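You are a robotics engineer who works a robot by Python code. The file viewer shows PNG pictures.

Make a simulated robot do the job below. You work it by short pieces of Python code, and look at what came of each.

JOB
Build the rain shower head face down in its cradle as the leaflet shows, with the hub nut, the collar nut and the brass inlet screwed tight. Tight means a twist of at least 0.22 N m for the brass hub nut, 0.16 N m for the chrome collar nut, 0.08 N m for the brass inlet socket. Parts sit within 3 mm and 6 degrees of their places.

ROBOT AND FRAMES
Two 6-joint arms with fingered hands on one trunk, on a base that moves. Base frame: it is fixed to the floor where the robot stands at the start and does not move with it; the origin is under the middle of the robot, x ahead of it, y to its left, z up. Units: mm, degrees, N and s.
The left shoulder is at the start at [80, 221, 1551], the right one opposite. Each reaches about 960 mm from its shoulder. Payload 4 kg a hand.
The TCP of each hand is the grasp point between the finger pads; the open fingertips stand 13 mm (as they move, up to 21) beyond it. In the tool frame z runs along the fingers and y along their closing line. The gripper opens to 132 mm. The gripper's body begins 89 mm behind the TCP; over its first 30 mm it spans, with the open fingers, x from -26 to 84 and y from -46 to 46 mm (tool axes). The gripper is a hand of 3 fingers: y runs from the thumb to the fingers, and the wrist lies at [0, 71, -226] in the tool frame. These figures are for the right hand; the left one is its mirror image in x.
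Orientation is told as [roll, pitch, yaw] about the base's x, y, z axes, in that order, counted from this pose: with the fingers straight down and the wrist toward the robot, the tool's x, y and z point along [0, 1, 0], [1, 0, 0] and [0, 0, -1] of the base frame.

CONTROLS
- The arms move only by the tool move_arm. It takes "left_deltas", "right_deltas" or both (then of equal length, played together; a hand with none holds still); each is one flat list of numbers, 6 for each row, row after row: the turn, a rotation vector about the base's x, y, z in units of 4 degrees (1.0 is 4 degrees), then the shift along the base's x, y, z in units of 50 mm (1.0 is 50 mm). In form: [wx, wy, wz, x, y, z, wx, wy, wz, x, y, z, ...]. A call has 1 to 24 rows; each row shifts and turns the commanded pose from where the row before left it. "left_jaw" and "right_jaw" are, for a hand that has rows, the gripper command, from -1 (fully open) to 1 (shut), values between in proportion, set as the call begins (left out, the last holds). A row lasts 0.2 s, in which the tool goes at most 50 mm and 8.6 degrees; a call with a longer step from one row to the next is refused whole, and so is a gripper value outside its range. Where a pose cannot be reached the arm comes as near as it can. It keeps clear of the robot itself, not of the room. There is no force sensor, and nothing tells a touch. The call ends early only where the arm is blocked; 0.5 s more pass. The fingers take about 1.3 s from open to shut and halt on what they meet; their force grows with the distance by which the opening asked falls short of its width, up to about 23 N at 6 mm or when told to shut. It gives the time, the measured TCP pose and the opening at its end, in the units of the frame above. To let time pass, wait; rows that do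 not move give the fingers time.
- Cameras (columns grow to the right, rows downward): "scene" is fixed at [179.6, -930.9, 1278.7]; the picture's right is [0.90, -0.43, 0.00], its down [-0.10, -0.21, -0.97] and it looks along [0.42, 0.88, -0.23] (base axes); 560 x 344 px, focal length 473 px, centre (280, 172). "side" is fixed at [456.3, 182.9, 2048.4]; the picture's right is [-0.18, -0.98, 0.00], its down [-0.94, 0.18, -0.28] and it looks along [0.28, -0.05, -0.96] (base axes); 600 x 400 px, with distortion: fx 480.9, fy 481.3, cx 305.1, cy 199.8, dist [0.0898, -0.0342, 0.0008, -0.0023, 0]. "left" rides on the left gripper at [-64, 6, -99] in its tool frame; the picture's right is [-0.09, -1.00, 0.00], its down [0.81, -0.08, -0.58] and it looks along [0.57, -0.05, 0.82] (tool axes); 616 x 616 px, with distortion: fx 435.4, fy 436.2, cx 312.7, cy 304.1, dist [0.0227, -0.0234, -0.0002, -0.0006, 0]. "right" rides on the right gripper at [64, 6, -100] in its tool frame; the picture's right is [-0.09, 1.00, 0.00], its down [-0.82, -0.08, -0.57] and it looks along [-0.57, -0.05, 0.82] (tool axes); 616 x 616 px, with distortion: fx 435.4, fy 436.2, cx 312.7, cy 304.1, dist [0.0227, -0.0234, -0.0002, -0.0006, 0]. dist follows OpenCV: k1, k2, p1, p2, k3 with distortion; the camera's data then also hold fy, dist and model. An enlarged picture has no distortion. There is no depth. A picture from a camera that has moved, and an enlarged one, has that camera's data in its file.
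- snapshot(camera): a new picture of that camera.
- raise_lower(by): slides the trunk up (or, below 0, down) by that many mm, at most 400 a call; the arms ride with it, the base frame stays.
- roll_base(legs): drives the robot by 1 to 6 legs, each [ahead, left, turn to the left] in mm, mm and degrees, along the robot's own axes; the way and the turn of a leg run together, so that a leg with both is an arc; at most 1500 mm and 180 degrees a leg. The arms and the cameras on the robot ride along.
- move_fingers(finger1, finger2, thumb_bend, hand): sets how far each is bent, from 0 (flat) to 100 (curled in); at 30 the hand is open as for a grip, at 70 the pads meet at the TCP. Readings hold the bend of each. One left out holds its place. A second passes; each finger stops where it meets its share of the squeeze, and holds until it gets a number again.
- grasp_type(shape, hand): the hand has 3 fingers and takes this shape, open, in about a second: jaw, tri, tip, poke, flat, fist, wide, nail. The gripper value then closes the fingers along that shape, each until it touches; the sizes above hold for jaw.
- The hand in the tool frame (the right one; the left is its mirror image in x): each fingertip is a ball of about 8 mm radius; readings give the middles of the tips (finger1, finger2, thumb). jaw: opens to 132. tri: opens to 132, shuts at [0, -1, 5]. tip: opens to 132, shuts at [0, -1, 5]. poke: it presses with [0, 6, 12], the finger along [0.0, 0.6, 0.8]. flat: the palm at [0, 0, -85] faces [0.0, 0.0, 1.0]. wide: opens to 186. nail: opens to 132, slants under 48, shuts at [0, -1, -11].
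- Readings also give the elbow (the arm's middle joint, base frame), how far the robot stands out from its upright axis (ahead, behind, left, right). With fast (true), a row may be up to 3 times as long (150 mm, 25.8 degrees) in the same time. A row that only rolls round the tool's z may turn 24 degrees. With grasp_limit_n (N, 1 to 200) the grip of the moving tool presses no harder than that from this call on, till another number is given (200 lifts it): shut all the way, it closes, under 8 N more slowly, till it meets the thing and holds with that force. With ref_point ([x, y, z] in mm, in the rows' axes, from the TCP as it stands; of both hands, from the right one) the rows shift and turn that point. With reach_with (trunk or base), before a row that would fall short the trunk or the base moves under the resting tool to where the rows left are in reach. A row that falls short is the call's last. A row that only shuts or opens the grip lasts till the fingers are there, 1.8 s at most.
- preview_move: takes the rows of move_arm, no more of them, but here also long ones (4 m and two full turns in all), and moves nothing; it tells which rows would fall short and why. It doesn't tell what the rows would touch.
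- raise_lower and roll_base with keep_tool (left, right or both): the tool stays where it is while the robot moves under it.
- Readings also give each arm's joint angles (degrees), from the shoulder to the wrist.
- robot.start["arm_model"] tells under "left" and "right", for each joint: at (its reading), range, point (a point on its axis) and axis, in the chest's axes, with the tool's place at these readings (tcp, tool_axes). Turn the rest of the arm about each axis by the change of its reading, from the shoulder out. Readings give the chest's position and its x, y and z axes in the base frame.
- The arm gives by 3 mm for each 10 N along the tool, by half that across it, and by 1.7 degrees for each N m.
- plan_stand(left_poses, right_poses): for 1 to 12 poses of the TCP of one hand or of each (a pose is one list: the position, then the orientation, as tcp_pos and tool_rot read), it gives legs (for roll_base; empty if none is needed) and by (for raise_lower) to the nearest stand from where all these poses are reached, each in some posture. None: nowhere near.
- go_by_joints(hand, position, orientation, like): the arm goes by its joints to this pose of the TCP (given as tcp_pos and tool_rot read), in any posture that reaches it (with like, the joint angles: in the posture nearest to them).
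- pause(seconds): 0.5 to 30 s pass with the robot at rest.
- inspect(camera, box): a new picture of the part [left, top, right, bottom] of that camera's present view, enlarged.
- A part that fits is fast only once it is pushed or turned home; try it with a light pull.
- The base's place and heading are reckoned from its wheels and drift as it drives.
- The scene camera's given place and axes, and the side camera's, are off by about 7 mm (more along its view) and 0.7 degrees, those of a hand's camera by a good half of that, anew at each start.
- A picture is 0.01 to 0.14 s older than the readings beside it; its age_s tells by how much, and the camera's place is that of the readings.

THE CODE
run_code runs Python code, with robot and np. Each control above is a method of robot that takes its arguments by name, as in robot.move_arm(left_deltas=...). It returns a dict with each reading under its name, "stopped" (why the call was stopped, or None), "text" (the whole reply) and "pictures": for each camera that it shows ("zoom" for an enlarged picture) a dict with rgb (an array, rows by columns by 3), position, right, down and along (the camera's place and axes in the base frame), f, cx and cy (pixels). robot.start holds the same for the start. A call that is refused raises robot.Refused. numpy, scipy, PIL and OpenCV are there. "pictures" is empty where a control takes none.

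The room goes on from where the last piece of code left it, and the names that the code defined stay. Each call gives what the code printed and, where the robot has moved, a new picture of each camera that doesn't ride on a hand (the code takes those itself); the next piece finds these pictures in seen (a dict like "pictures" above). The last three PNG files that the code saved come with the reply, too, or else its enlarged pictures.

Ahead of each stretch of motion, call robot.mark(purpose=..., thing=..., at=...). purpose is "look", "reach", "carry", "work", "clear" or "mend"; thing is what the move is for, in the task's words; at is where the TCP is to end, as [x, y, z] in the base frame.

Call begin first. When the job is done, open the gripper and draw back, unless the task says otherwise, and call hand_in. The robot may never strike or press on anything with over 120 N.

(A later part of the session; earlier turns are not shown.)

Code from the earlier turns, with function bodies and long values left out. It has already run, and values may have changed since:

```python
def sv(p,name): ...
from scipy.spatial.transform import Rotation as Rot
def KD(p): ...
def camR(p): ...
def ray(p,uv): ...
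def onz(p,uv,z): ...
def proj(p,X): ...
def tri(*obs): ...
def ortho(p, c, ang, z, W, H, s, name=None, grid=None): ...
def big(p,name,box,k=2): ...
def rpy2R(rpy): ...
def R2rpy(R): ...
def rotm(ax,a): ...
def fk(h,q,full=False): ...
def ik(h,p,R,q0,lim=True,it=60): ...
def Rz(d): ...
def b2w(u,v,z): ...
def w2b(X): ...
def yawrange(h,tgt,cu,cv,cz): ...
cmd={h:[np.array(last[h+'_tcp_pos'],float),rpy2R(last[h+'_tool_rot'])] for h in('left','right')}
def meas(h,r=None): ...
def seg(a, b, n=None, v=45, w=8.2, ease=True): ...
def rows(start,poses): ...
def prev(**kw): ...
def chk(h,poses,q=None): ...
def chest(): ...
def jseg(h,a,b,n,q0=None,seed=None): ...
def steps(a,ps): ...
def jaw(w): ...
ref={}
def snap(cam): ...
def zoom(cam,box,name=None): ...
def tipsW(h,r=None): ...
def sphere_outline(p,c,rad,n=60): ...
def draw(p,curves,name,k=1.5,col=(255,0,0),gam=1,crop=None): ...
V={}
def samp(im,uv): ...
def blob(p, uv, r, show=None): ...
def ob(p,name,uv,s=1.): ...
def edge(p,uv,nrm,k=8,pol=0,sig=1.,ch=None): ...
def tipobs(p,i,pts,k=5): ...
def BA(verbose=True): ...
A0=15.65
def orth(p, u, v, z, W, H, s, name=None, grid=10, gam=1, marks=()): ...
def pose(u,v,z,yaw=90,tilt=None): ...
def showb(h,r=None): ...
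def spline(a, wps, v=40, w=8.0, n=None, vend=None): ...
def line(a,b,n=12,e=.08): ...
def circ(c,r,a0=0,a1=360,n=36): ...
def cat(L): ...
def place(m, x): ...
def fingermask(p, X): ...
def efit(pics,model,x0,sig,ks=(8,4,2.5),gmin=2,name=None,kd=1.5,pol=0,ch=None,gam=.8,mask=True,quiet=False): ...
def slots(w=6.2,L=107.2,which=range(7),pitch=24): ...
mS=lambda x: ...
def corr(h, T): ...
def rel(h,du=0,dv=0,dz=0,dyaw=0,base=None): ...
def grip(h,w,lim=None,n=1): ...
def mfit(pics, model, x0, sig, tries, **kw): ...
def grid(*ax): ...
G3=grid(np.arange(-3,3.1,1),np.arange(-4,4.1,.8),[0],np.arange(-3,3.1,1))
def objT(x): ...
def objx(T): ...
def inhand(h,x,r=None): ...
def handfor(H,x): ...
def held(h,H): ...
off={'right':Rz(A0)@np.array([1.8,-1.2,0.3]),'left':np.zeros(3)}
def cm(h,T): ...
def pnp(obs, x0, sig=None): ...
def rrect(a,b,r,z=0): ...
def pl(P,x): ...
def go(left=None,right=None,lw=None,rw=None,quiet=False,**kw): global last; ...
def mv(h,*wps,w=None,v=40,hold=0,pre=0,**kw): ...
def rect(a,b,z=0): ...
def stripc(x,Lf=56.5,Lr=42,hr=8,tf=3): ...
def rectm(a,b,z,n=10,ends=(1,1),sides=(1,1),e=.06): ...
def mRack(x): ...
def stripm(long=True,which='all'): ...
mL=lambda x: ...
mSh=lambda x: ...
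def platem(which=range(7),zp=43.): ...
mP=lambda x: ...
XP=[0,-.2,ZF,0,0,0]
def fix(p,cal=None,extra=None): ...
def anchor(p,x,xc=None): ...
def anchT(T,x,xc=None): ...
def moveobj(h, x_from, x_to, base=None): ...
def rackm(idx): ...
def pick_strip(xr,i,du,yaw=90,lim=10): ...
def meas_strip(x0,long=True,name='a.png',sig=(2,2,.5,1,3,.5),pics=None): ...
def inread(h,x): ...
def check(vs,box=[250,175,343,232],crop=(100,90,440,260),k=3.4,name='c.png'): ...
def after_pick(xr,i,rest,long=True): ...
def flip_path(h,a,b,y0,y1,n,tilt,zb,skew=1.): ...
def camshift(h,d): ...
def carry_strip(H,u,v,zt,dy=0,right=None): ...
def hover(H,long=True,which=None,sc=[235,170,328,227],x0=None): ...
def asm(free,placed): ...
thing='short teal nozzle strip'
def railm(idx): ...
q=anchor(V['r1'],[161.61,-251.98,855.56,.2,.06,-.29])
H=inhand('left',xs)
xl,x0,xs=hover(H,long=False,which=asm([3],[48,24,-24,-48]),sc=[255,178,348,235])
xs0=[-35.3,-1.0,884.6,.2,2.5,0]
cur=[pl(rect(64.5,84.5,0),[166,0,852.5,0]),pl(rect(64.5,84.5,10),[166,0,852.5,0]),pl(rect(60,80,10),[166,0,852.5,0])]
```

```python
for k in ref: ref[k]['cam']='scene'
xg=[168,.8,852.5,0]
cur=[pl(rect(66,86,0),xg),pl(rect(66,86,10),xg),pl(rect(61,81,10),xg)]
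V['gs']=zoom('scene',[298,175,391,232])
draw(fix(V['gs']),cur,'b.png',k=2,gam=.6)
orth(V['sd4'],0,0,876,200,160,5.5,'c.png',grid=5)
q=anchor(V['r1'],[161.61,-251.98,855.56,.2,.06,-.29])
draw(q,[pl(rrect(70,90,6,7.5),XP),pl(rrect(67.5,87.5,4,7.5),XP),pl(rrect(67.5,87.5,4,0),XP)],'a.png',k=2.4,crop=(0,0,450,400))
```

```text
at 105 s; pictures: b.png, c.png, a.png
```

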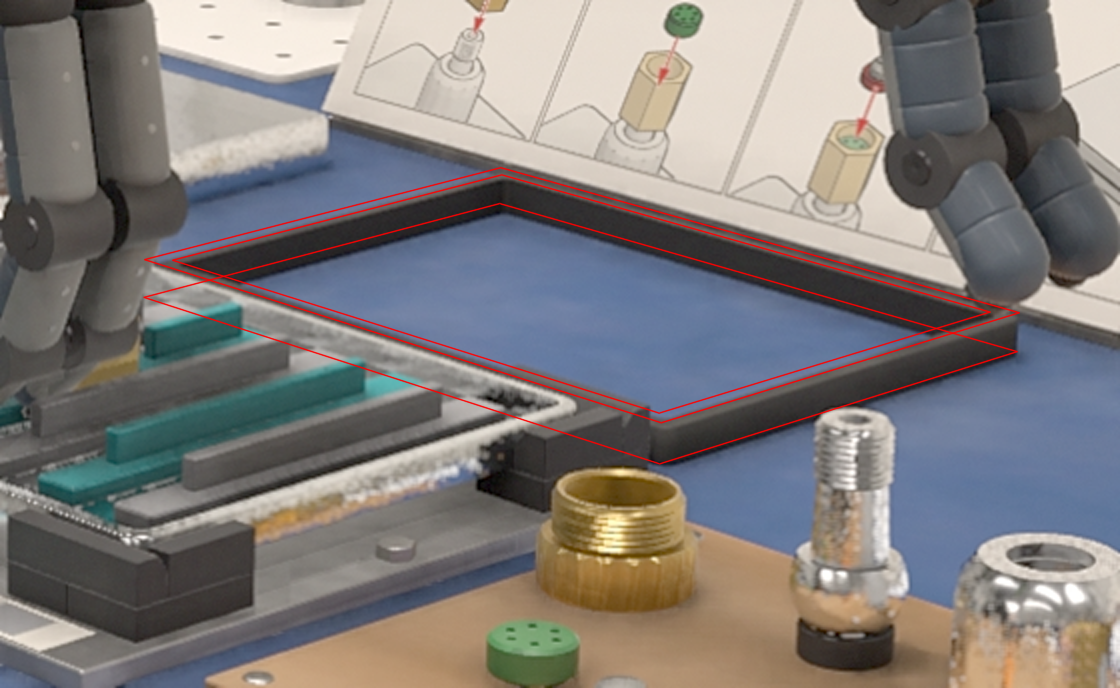

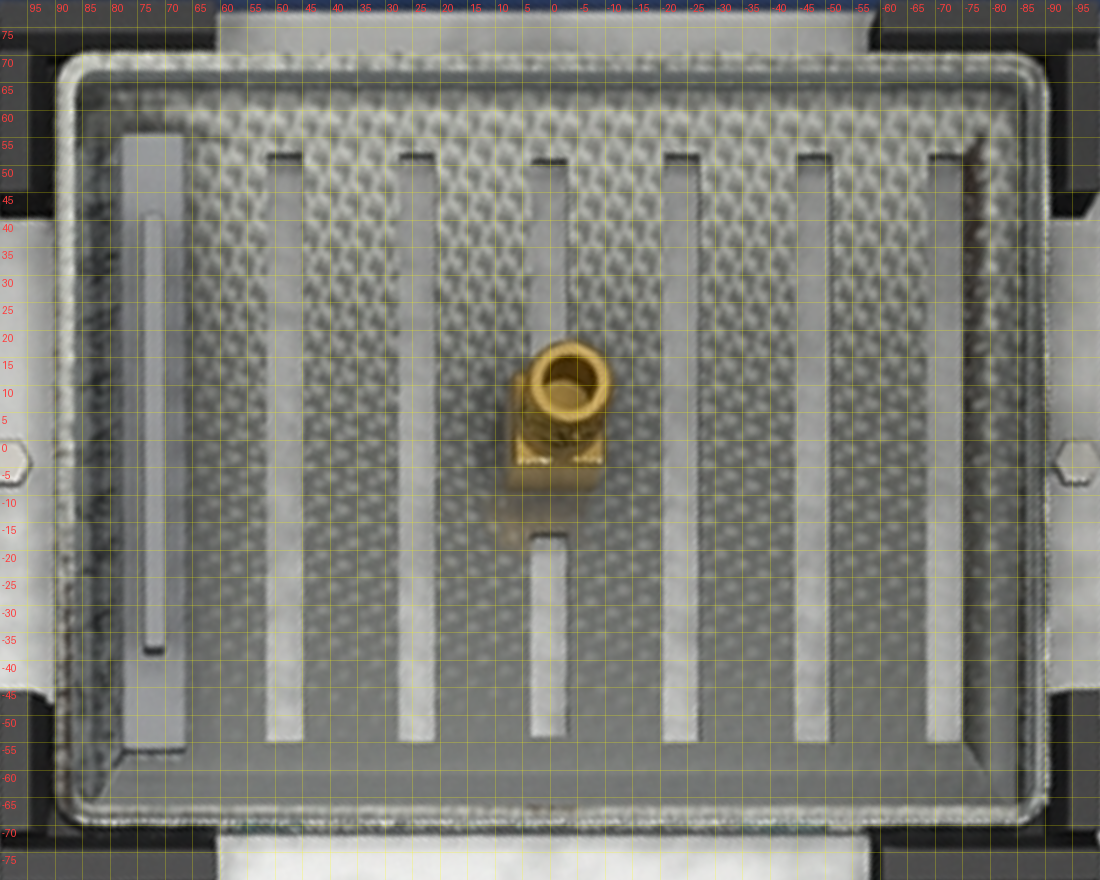

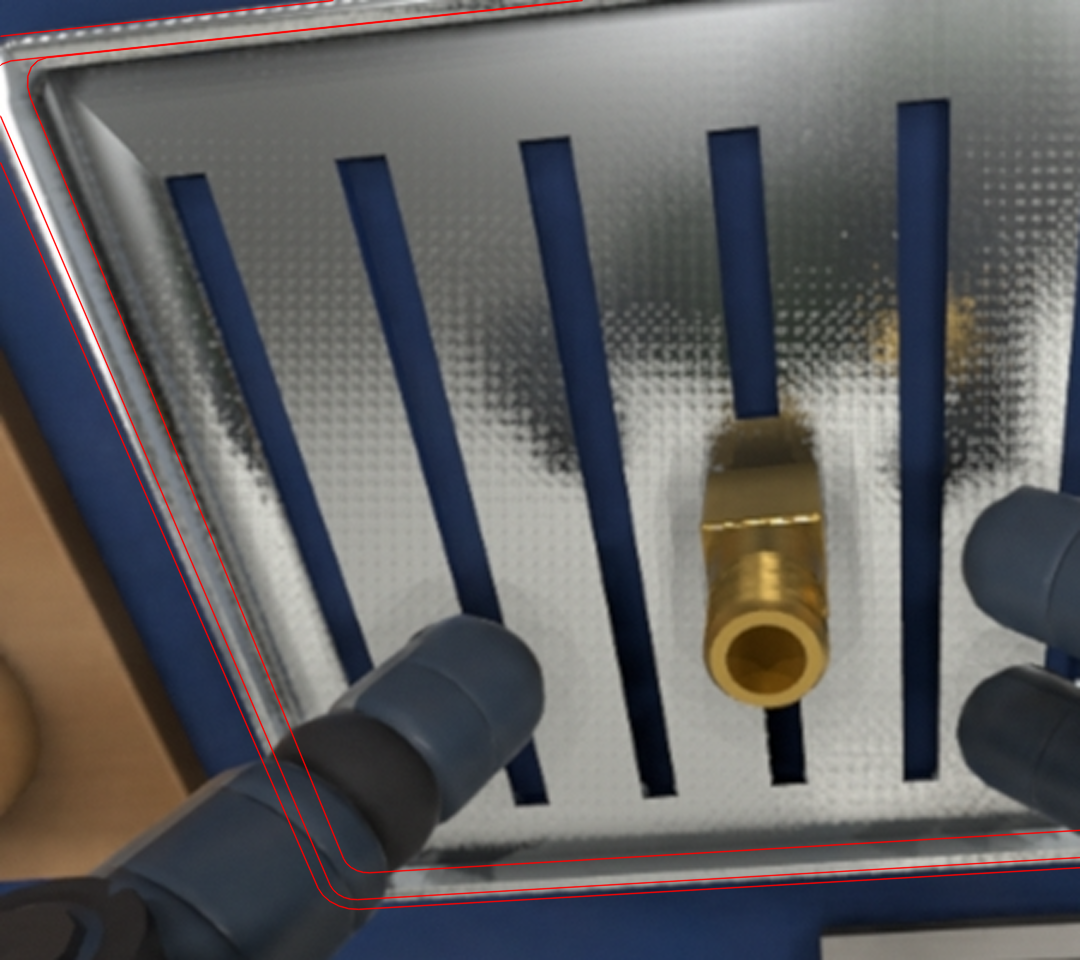

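```python
robot.mark(purpose='clear',thing=thing,at=list(b2w(-36,0,930)))
grip('left',7.5,n=2)
thing='gasket'
wp=[rel('left',dz=14)+[14],cm('left',pose(-36,2,934,-110)),cm('left',pose(40,1,936,-150)),cm('left',pose(104.5,.8,912,-180)),cm('left',pose(104.5,.8,888,-180))+[20]]
ps=spline(cmd['left'],wp);print(chk('left',ps))
robot.mark(purpose='reach',thing=thing,at=list(b2w(104.5,.8,865.5)))
go(left=ps,lw=12)
V['l15']=snap('left');sv(V['l15'],'a.png')
p=check([72,48,24,(33.8,),(-33.8,),-24,-48,-72],box=[265,180,358,237],crop=(30,80,500,280),k=2.5)
V['sd5']=zoom('side',[222,125,347,268],'b.png')
```

```text
t=106.5 left bench [-34.4  -0.4 885.9] rpy [-0.1, -1.4, -90.65] w 6.3 cmd-meas [-0.7 -0.7 -2.6] [0.26, 0.02, 0.15] stop None
   tips [[-11.2, 10.6, 4.8], [11.0, 10.1, 5.3], [0.3, -12.3, 3.5]] q [-45.5, 16.5, 0.0, 64.9, -28.0, -108.3, -48.2] chest [335.7, 99.9, 1549.5]
([0.0, 0.0, 0.0, 0.0, 0.0, 0.0, 0.0, 0.0, 0.0, 0.0, 0.0, 0.0, 0.0, 0.0, 0.0], array([ -34. ,   19.2,    0. ,   60.7,  -28. ,  -48.5, -133.6]))
t=110.2 left bench [102.1   0.3 887.4] rpy [0.0, -0.2, -179.95] w 12.3 cmd-meas [ 1.6 -0.7 -1.8] [0.0, -0.2, -0.05] stop None
   tips [[-11.9, 14.8, 5.5], [11.8, 15.1, 4.6], [-0.1, -14.7, 4.5]] q [-34.3, 18.5, 0.0, 62.3, -27.8, -49.4, -134.0] chest [336.1, 100.0, 1549.5]
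at 110 s; pictures: scene, side, a.png, c.png, b.png
```

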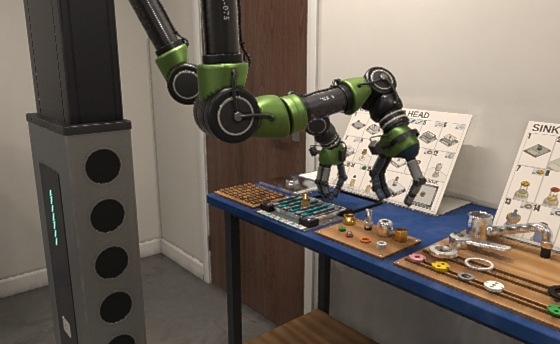

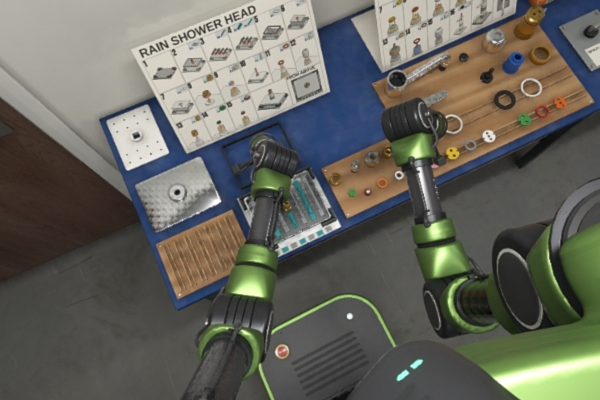

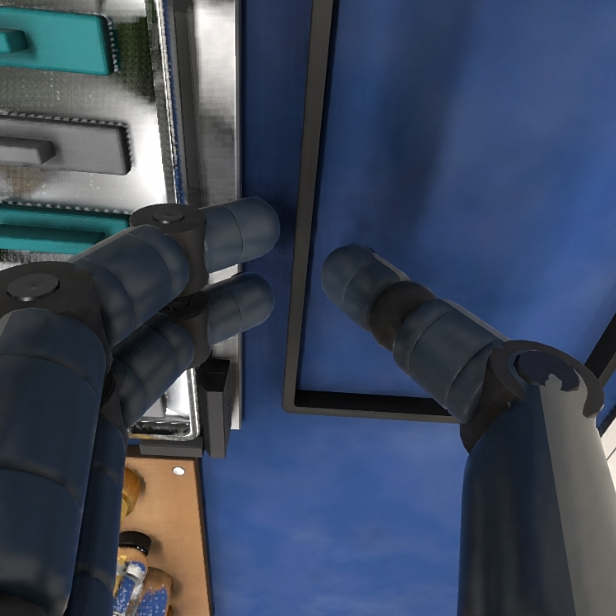

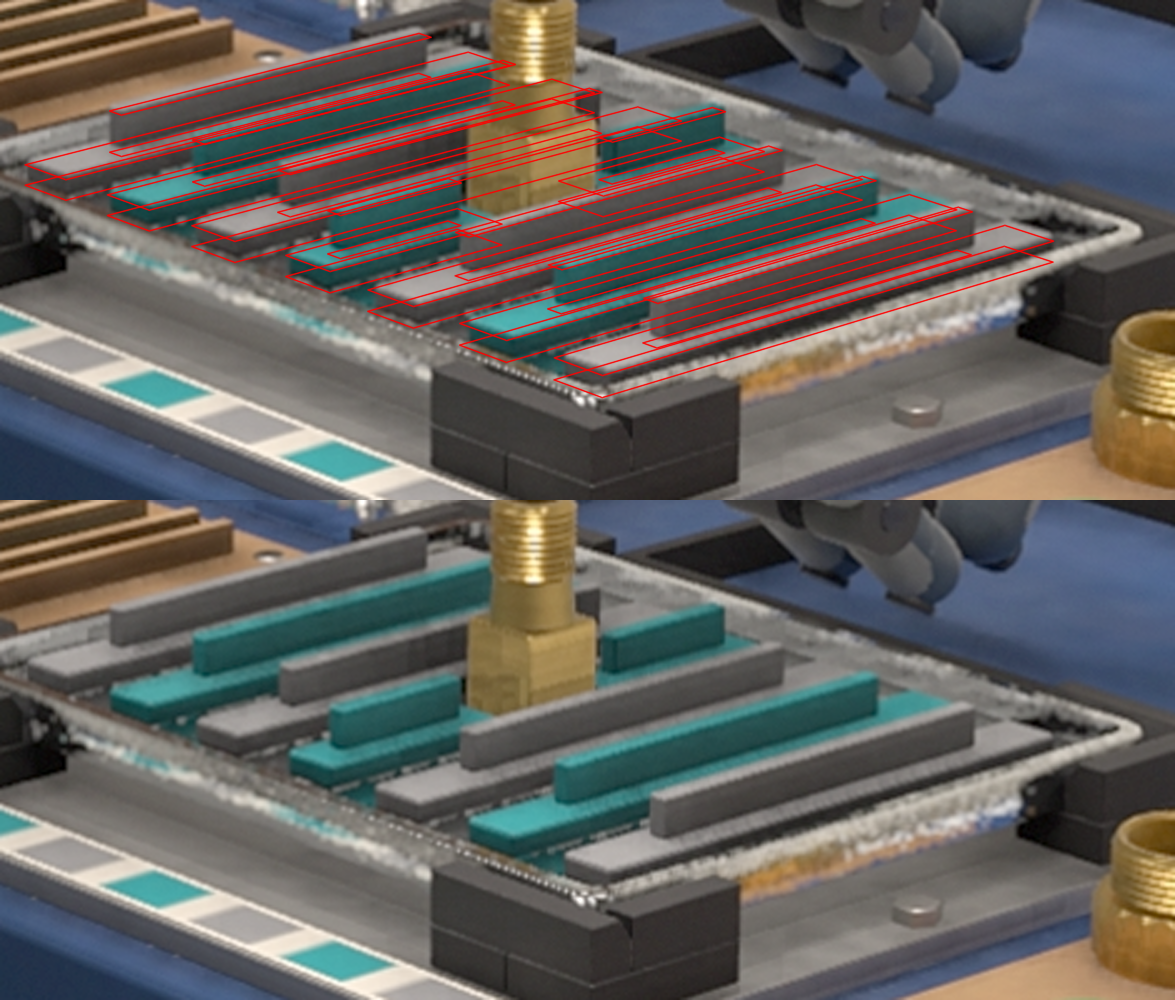

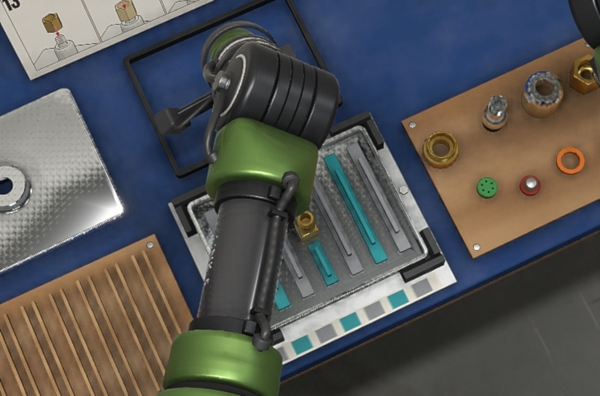

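```python
def tool_on_x(p,uv,x):
    q=fix(p);o,d=ray(q,uv);pp,R=meas(p['cam'],p['rd']);o=(o-pp)@R;d=d@R;return o+d*(x-o[0])/d[0]
for k,a,b in(('l15',(167,213),(35,287)),('l3',(192,216),(61,287))):
    for x in(-23,-24):print(k,V[k]['rd']['left_fingertips'][0],tool_on_x(V[k],a,x),tool_on_x(V[k],b,x-1))
GM=cat([rectm(66,86,9,24),rectm(61,81,9,24)])
def gm(x,h=9): 
    S=[]
    for a,b in((66,86),(61,81)):
        S+=[line((-a,b,h),(a,b,h),14),line((a,-b,h),(-a,-b,h),14),line((a,b,h),(a,-b,h),20),line((-a,-b,h),(-a,b,h),24)]
    return cat(S)
GM=gm(0);mG=lambda x:place(GM,x)
xg=mfit(V['l15'],mG,[168,.8,852.5,0],[3,3,.5,1],G3,ks=(4,2,2),name='a.png',gmin=1)
xg2=efit(V['gd'],mG,[168,.8,852.5,0],[3,3,0,1],ks=(3,2,2),gmin=1)
V['gs']=zoom('scene',[290,170,383,227]);big(V['gs'],'b.png',(100,60,400,260),4)
```

```text
l15 [-11.9, 14.8, 5.5] [-23.   26.6 -17.5] [-24.   37.  -48.6]
l15 [-11.9, 14.8, 5.5] [-24.   25.9 -19.6] [-25.  36. -50.]
l3 [-12.4, 8.6, 4.9] [-23.   23.9 -14.7] [-24.   36.6 -45.9]
l3 [-12.4, 8.6, 4.9] [-24.   23.4 -16.8] [-25.   35.7 -47.4]
fit [168.03, -0.25, 852.41, -0.08] n 60 med 0.31 inl 0.82
fit [168.67, 0.72, 852.5, 0.05] n 144 med 0.26 inl 0.83
at 110 s; pictures: a.png, b.png
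```

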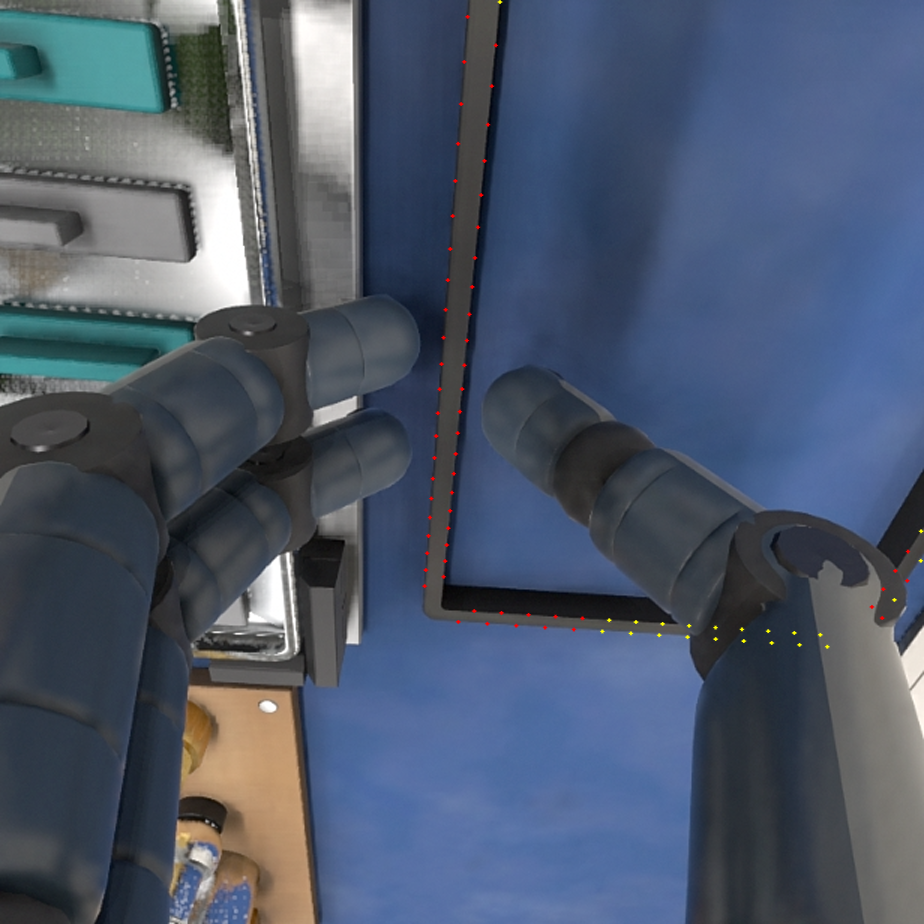

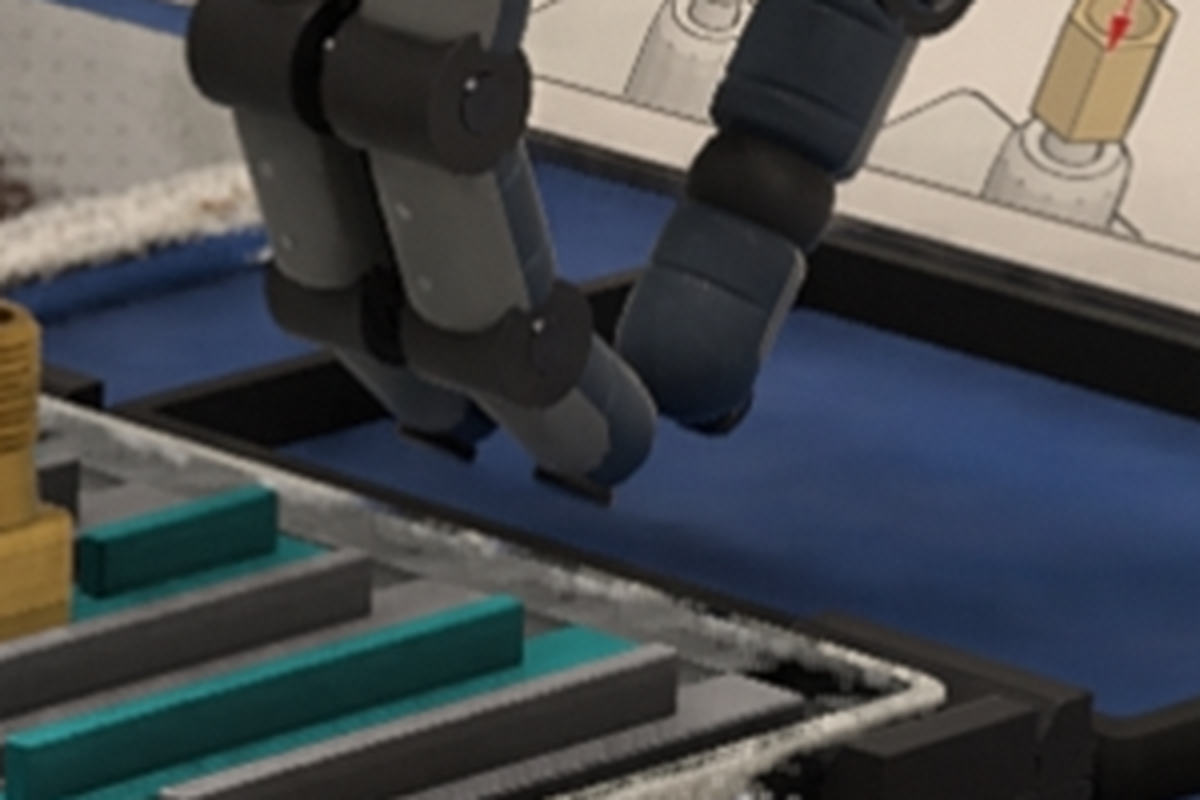

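```python
mv('left',corr('left',pose(104.8,0,872,-180))+[14],corr('left',pose(104.8,0,865,-180))+[7])
grip('left',0,lim=200)
V['l16']=snap('left');sv(V['l16'],'a.png')
V['gs']=zoom('scene',[290,170,383,227]);big(V['gs'],'b.png',(100,60,400,260),4)
xg=mfit(V['l16'],mG,[168,0,852.5,0,0,0],[3,3,.5,1,.3,2],G3,ks=(4,2,2),name='a.png',gmin=1);H=inhand('left',xg);print(H[0])
```

```text
t=111.4 left bench [107.5   0.8 866.7] rpy [0.1, -0.3, -179.85] w 12.2 cmd-meas [-1.1 -1.6 -3.5] [0.1, -0.5, -0.2] stop None
   tips [[-11.4, 13.8, 5.3], [12.0, 13.2, 5.0], [-0.1, -14.7, 4.5]] q [-34.1, 20.6, 0.0, 55.4, -29.8, -45.2, -131.0] chest [336.7, 100.3, 1548.5]
t=112.7 left bench [107.6   0.5 865.5] rpy [0.0, -0.2, -179.95] w 2.5 cmd-meas [-1.2 -1.2 -2.3] [0.0, -0.4, -0.1] stop None
   tips [[-12.2, 7.8, 5.6], [12.3, 8.2, 5.4], [-0.1, -8.1, 2.9]] q [-34.1, 20.5, 0.0, 55.3, -30.0, -45.0, -130.8] chest [336.7, 100.3, 1548.5]
fit [169.4, 1.18, 852.31, -0.11, 0.01, 0.08] n 47 med 0.48 inl 0.87
[ -0.6 -61.9  13. ]
at 113 s; pictures: scene, side, b.png, a.png
```

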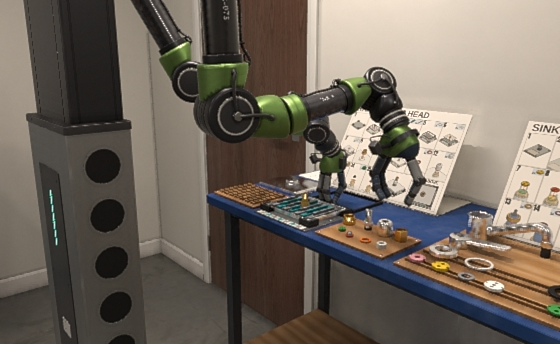

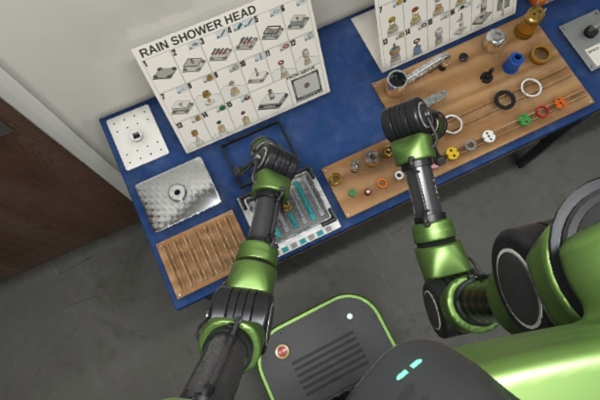

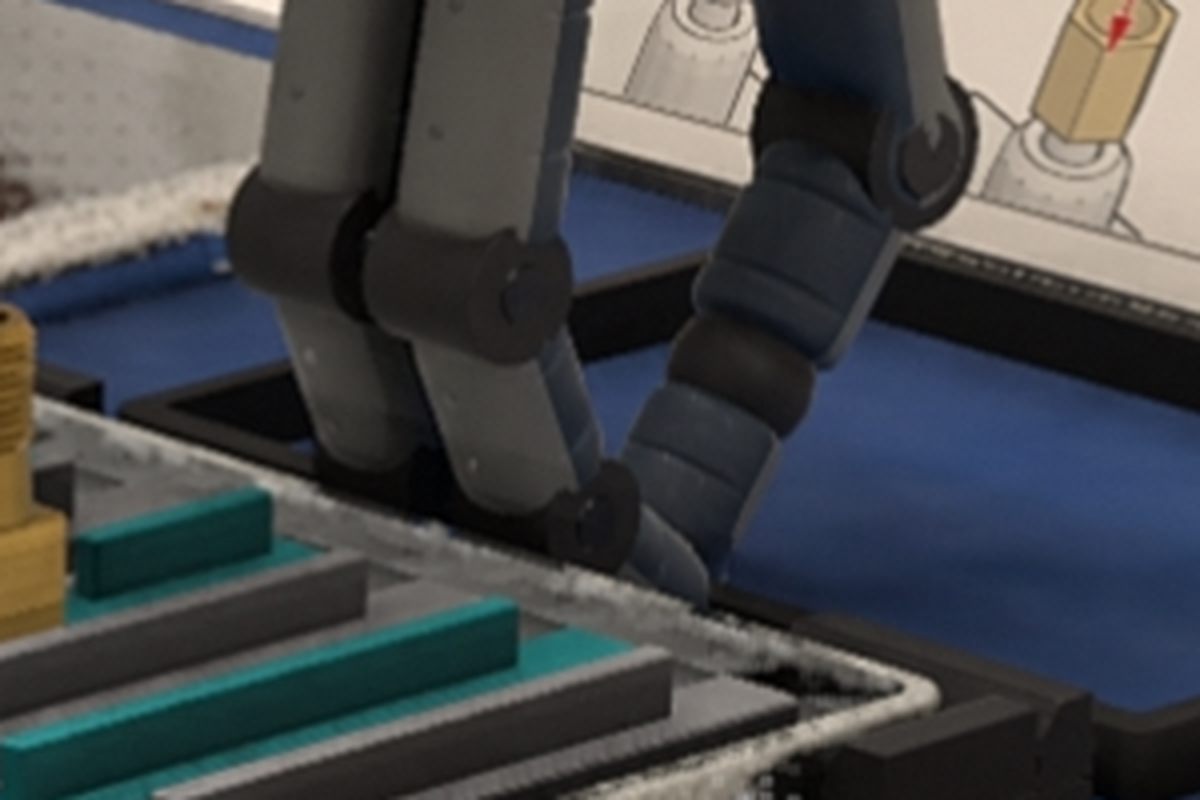

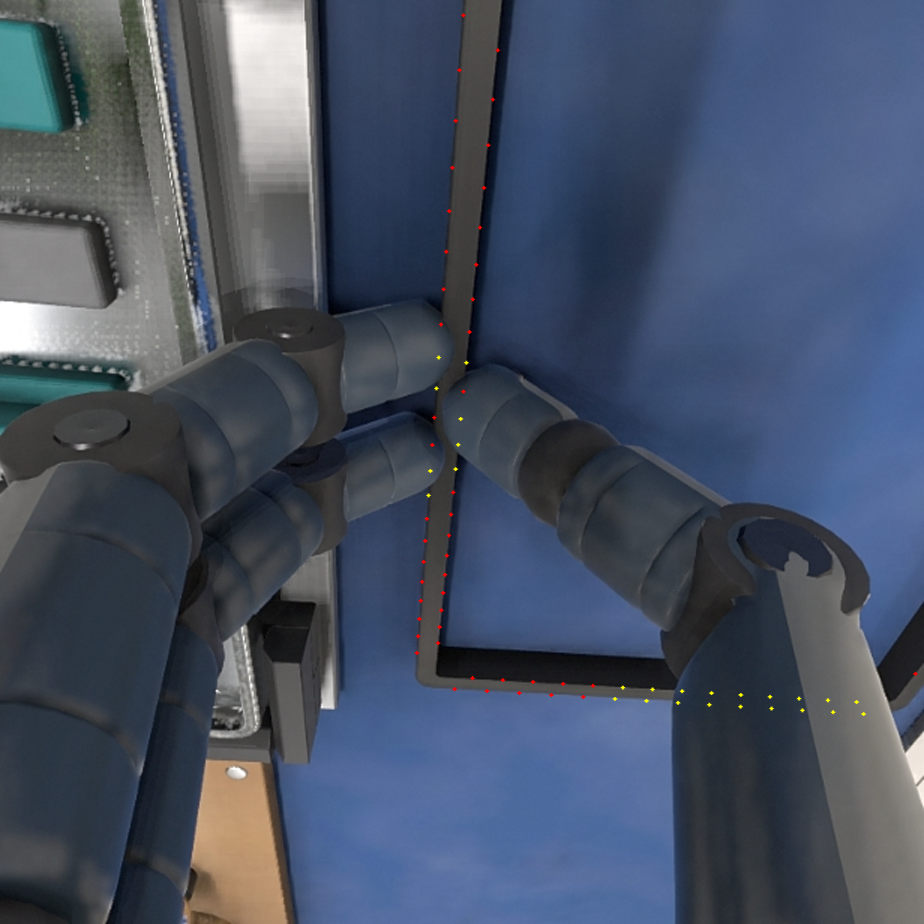

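```python
robot.mark(purpose='carry',thing=thing,at=list(b2w(-63.5,0,888)))
mv('left',rel('left',dz=30)+[9])
V['l17']=snap('left');sv(V['l17'],'a.png')
V['gs']=zoom('scene',[290,165,400,232]);big(V['gs'],'b.png',(0,0,560,344),2)
```

```text
t=114.2 left bench [105.6  -0.1 893.9] rpy [0.0, -0.2, -179.95] w 2.4 cmd-meas [ 0.7 -0.6 -0.7] [0.0, -0.4, -0.1] stop None
   tips [[-11.9, 6.9, 5.0], [11.2, 7.1, 5.2], [-0.1, -8.1, 2.9]] q [-34.1, 18.7, 0.0, 63.2, -27.3, -50.3, -134.7] chest [336.6, 100.3, 1548.5]
at 114 s; pictures: scene, side, a.png, b.png
```

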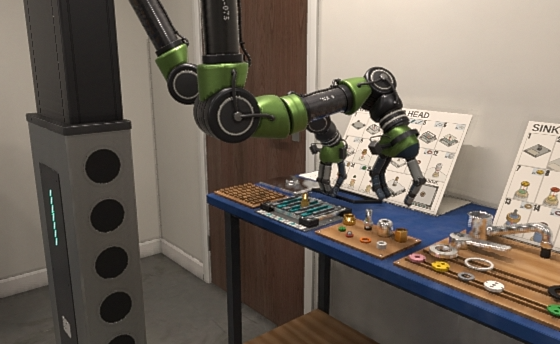

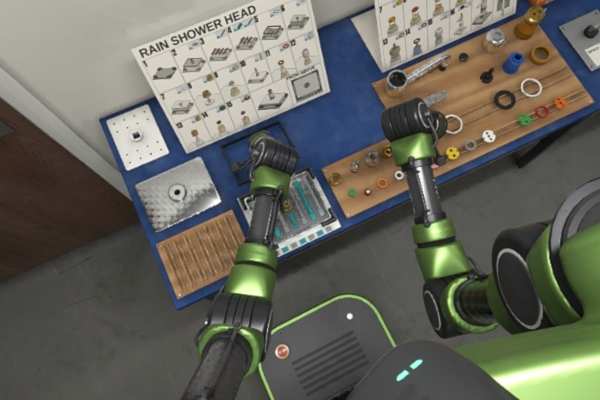

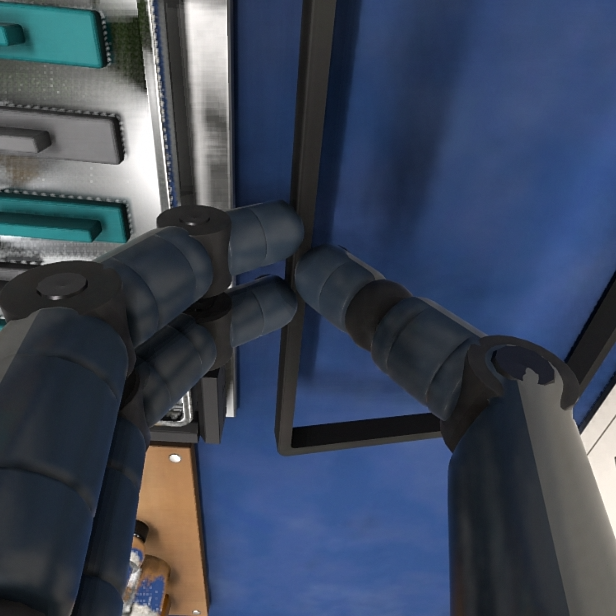

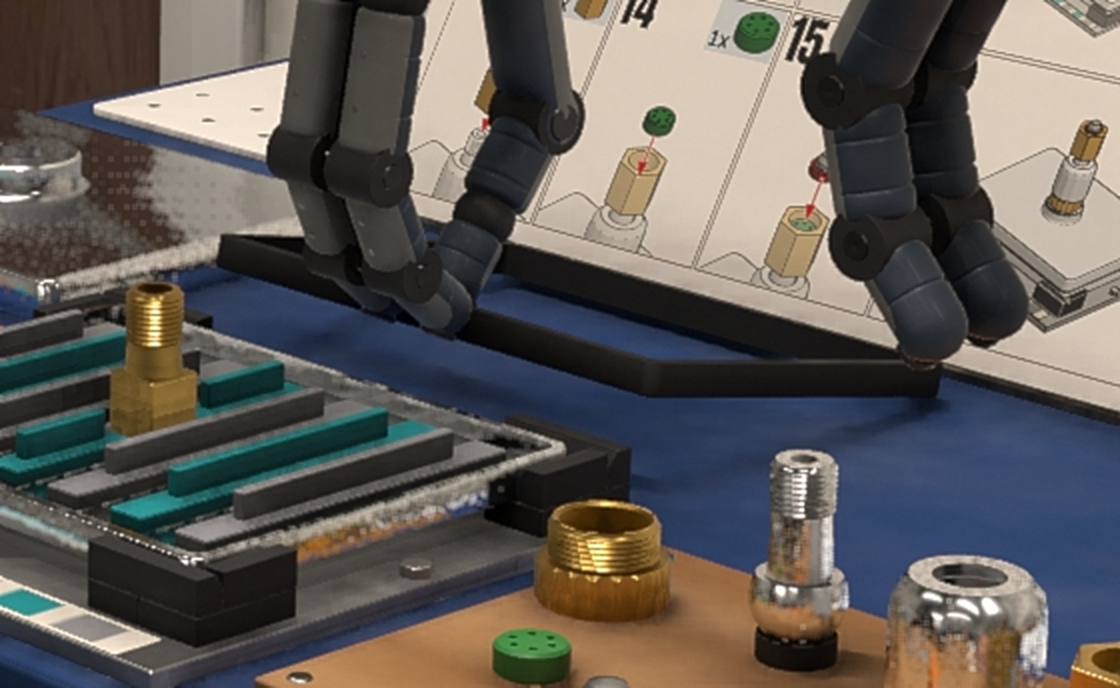

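```python
def rotabout(T,c,rv):
    R=Rot.from_rotvec(Rz(A0)@np.radians(rv)).as_matrix();return [c+R@(T[0]-c),R@T[1]]
def gasket_pose(x0,name='b.png',box=[290,165,400,232]):
    p=snap('left');s=zoom('scene',box)
    x=mfit([p],mG,x0,[2,2,2,1,1,5],[np.array([0,0,0,0,0,0.])],ks=(8,5,3,2),gmin=1,name='a.png')
    draw(fix(s),[pl(rect(66,86,9),x),pl(rect(66,86,0),x)],name,k=2,gam=.7);return x
c=cmd['left'][0]-[0,0,5]
mv('left',rel('left',dz=4,base=rotabout(cmd['left'],c,[0,-14,0])),hold=1)
V['l17']=snap('left');sv(V['l17'],'a.png')
V['gs']=zoom('scene',[290,165,400,232]);big(V['gs'],'b.png',(0,0,560,344),2)
```

```text
t=115.3 left bench [104.3   0.4 898. ] rpy [-0.4, 13.9, 179.95] w 1.3 cmd-meas [ 0.8 -1.2 -0.9] [-0.38, -0.3, -0.1] stop None
   tips [[-11.4, 2.8, 2.7], [11.8, 2.7, 2.8], [-0.7, -3.8, 2.0]] q [-38.1, 11.8, 0.0, 69.4, -45.8, -43.7, -119.3] chest [336.4, 100.3, 1548.5]
at 115 s; pictures: scene, side, a.png, b.png
```

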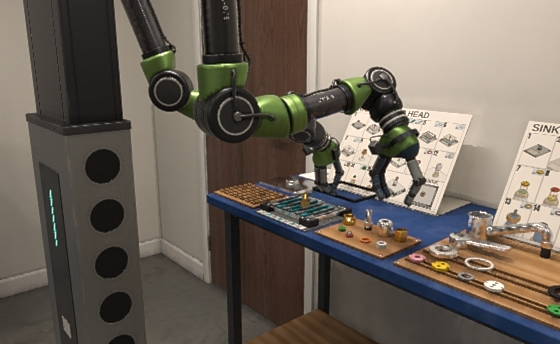

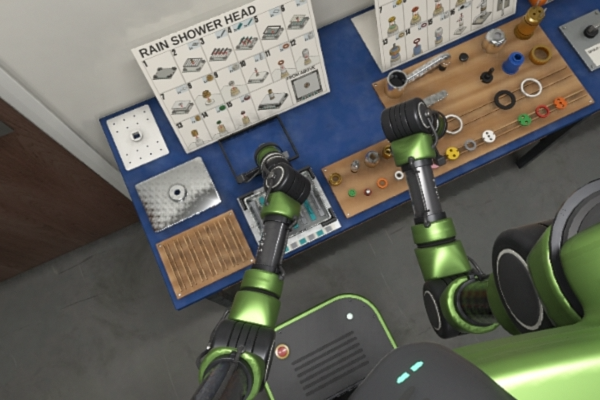

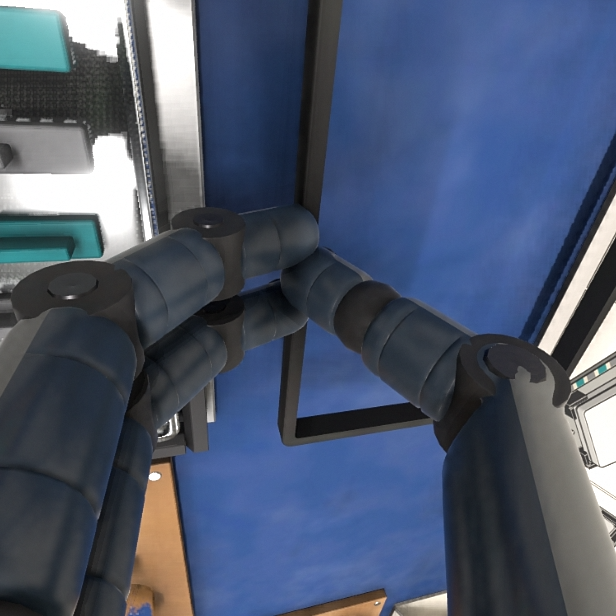

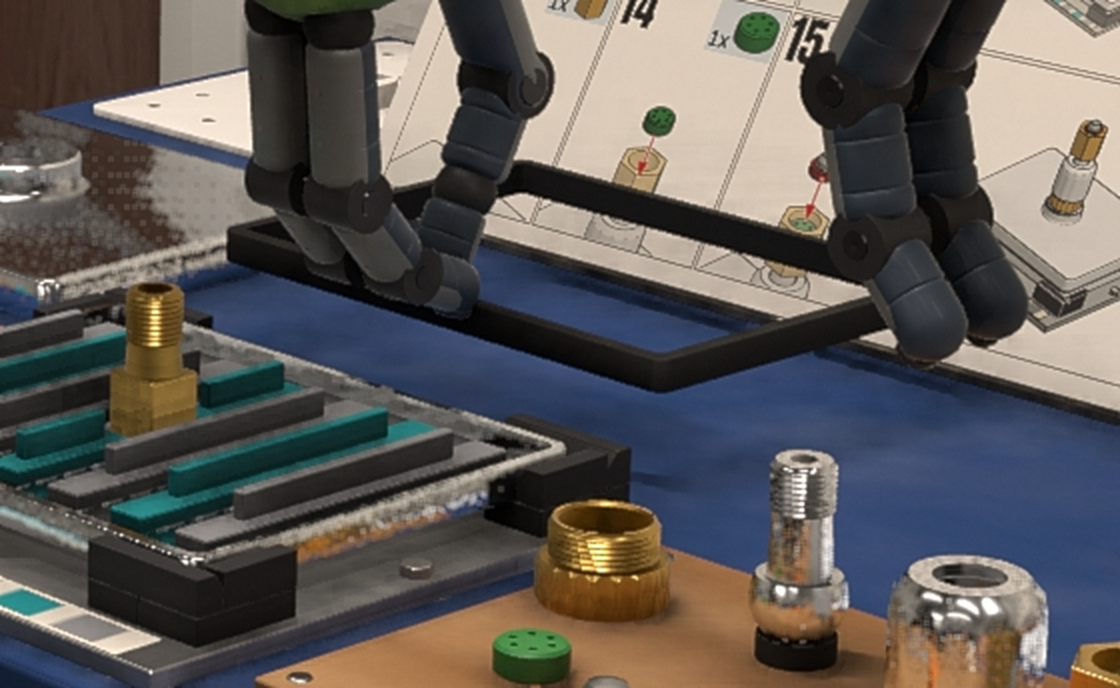

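```python
zoom('left',[235,180,375,340],'c.png')
p=snap('left');s=V['gs']
x=pnp([(p,(-61,-81,9),(297,437)),(p,(-66,-86,9),(283,444)),(p,(-61,-81,0),(299,417))]+[(s,m,np.array(uv)/2) for m,uv in[((-65,-85,0),(660,392)),((-65,85,9),(229,229)),((65,85,9),(522,160))]],[168,0,885,0,0,0])
xg=efit([p],mG,x,[2,2,1,1,1,1],ks=(4,3,2),gmin=1,name='a.png')
draw(fix(s),[pl(rect(66,86,9),xg),pl(rect(66,86,0),xg)],'b.png',k=2,gam=.7)
print(robot.snapshot(camera='side')['text'])
```

```text
pnp [174.95, 0.01, 880.95, 0.11, 0.2, 0.15] rms 1.88
fit [173.73, -1.81, 881.16, -0.17, 0.32, -0.17] n 53 med 0.22 inl 0.98
taken
at 115 s; pictures: c.png, a.png, b.png
```

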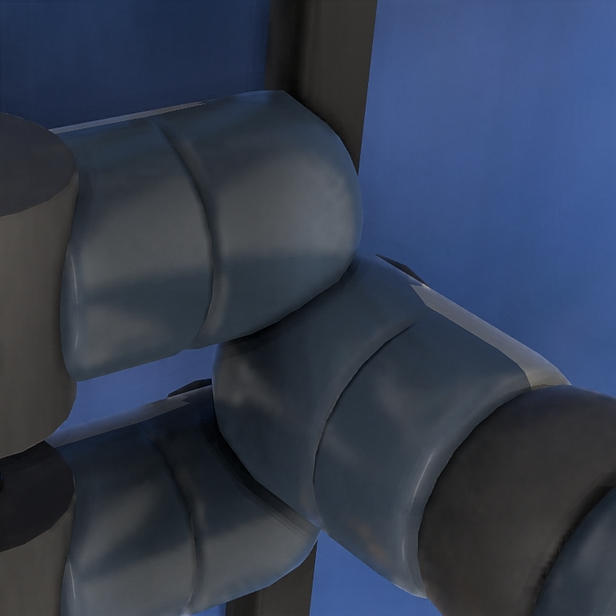

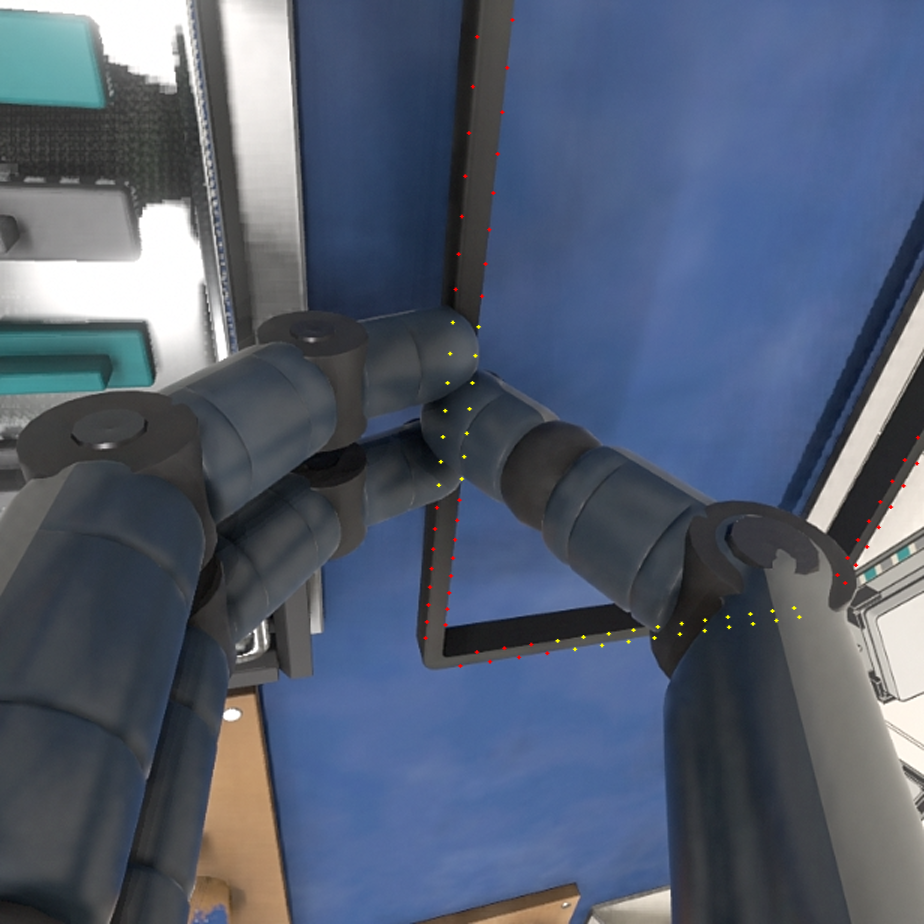

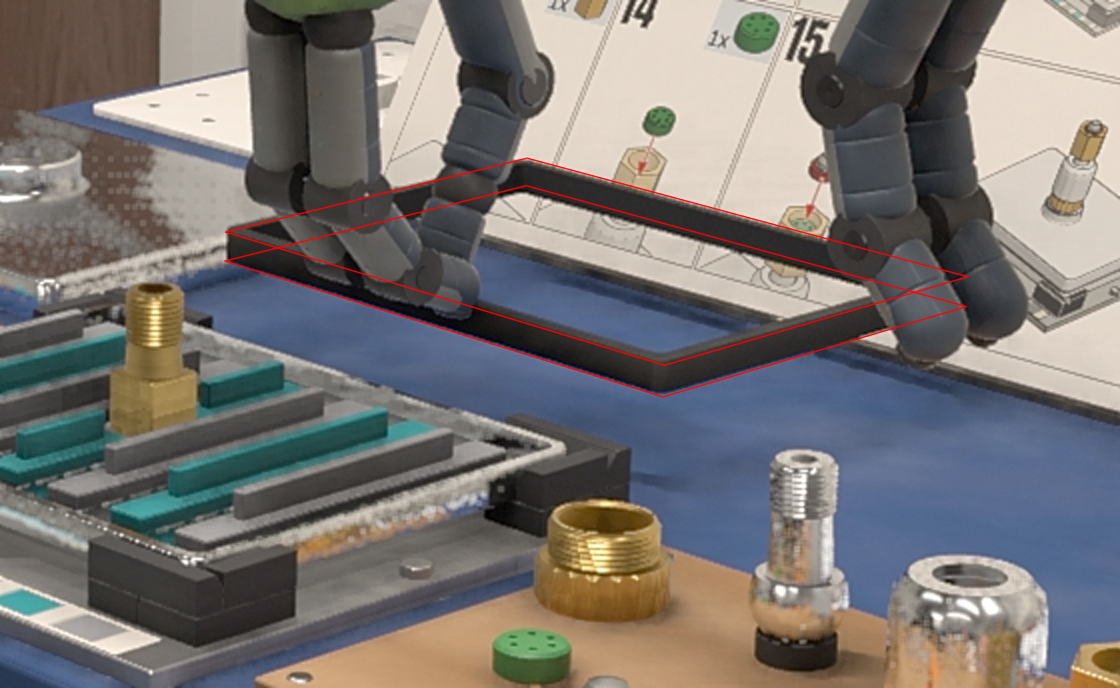

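```python
xg=[173.9,-1.5,881.2,-.1,.3,0];H=inhand('left',xg);print(H[0])
off['left']=Rz(A0)@np.array([.3,-1,-1.5])
wp=[cm('left',handfor(H,[170,-1,922,0]))+[14],cm('left',handfor(H,[0,0,922,0]))+[24],cm('left',handfor(H,[0,0,884,0]))+[12]]
ps=spline(cmd['left'],wp);print(chk('left',ps))
robot.mark(purpose='carry',thing=thing,at=list(handfor(H,[0,0,869,0])[0]))
go(left=ps)
V['l18']=snap('left');sv(V['l18'],'a.png');print(held('left',H))
V['gs']=zoom('scene',[250,172,360,239]);big(V['gs'],'b.png',(0,0,560,344),2)
V['sd6']=zoom('side',[232,160,347,268]);big(V['sd6'],'c.png',(80,0,520,396),2)
```

```text
[  2.1 -63.5  33. ]
([0.0, 0.0, 0.0, 0.0, 0.0, 0.0, 0.0, 0.0, 0.0, 0.0, 0.0, 0.0, 0.0, 0.0, 0.0], array([ -56.5,   -7.6,    0. ,   92. ,  -50.9,  -59.6, -106.9]))
t=118.7 left bench [-69.7   0.4 901.3] rpy [-0.1, 13.6, -179.95] w 1.3 cmd-meas [ 0.5  0.5 -2. ] [-0.01, -0.3, 0.07] stop None
   tips [[-11.4, 2.8, 2.7], [11.8, 2.7, 2.8], [-0.7, -3.8, 2.0]] q [-56.6, -7.6, 0.0, 92.2, -50.7, -59.9, -107.1] chest [335.1, 100.1, 1549.7]
[ -0.3  -1.6 884.1  -0.1   0.    0.3]
at 119 s; pictures: scene, side, a.png, b.png, c.png
```

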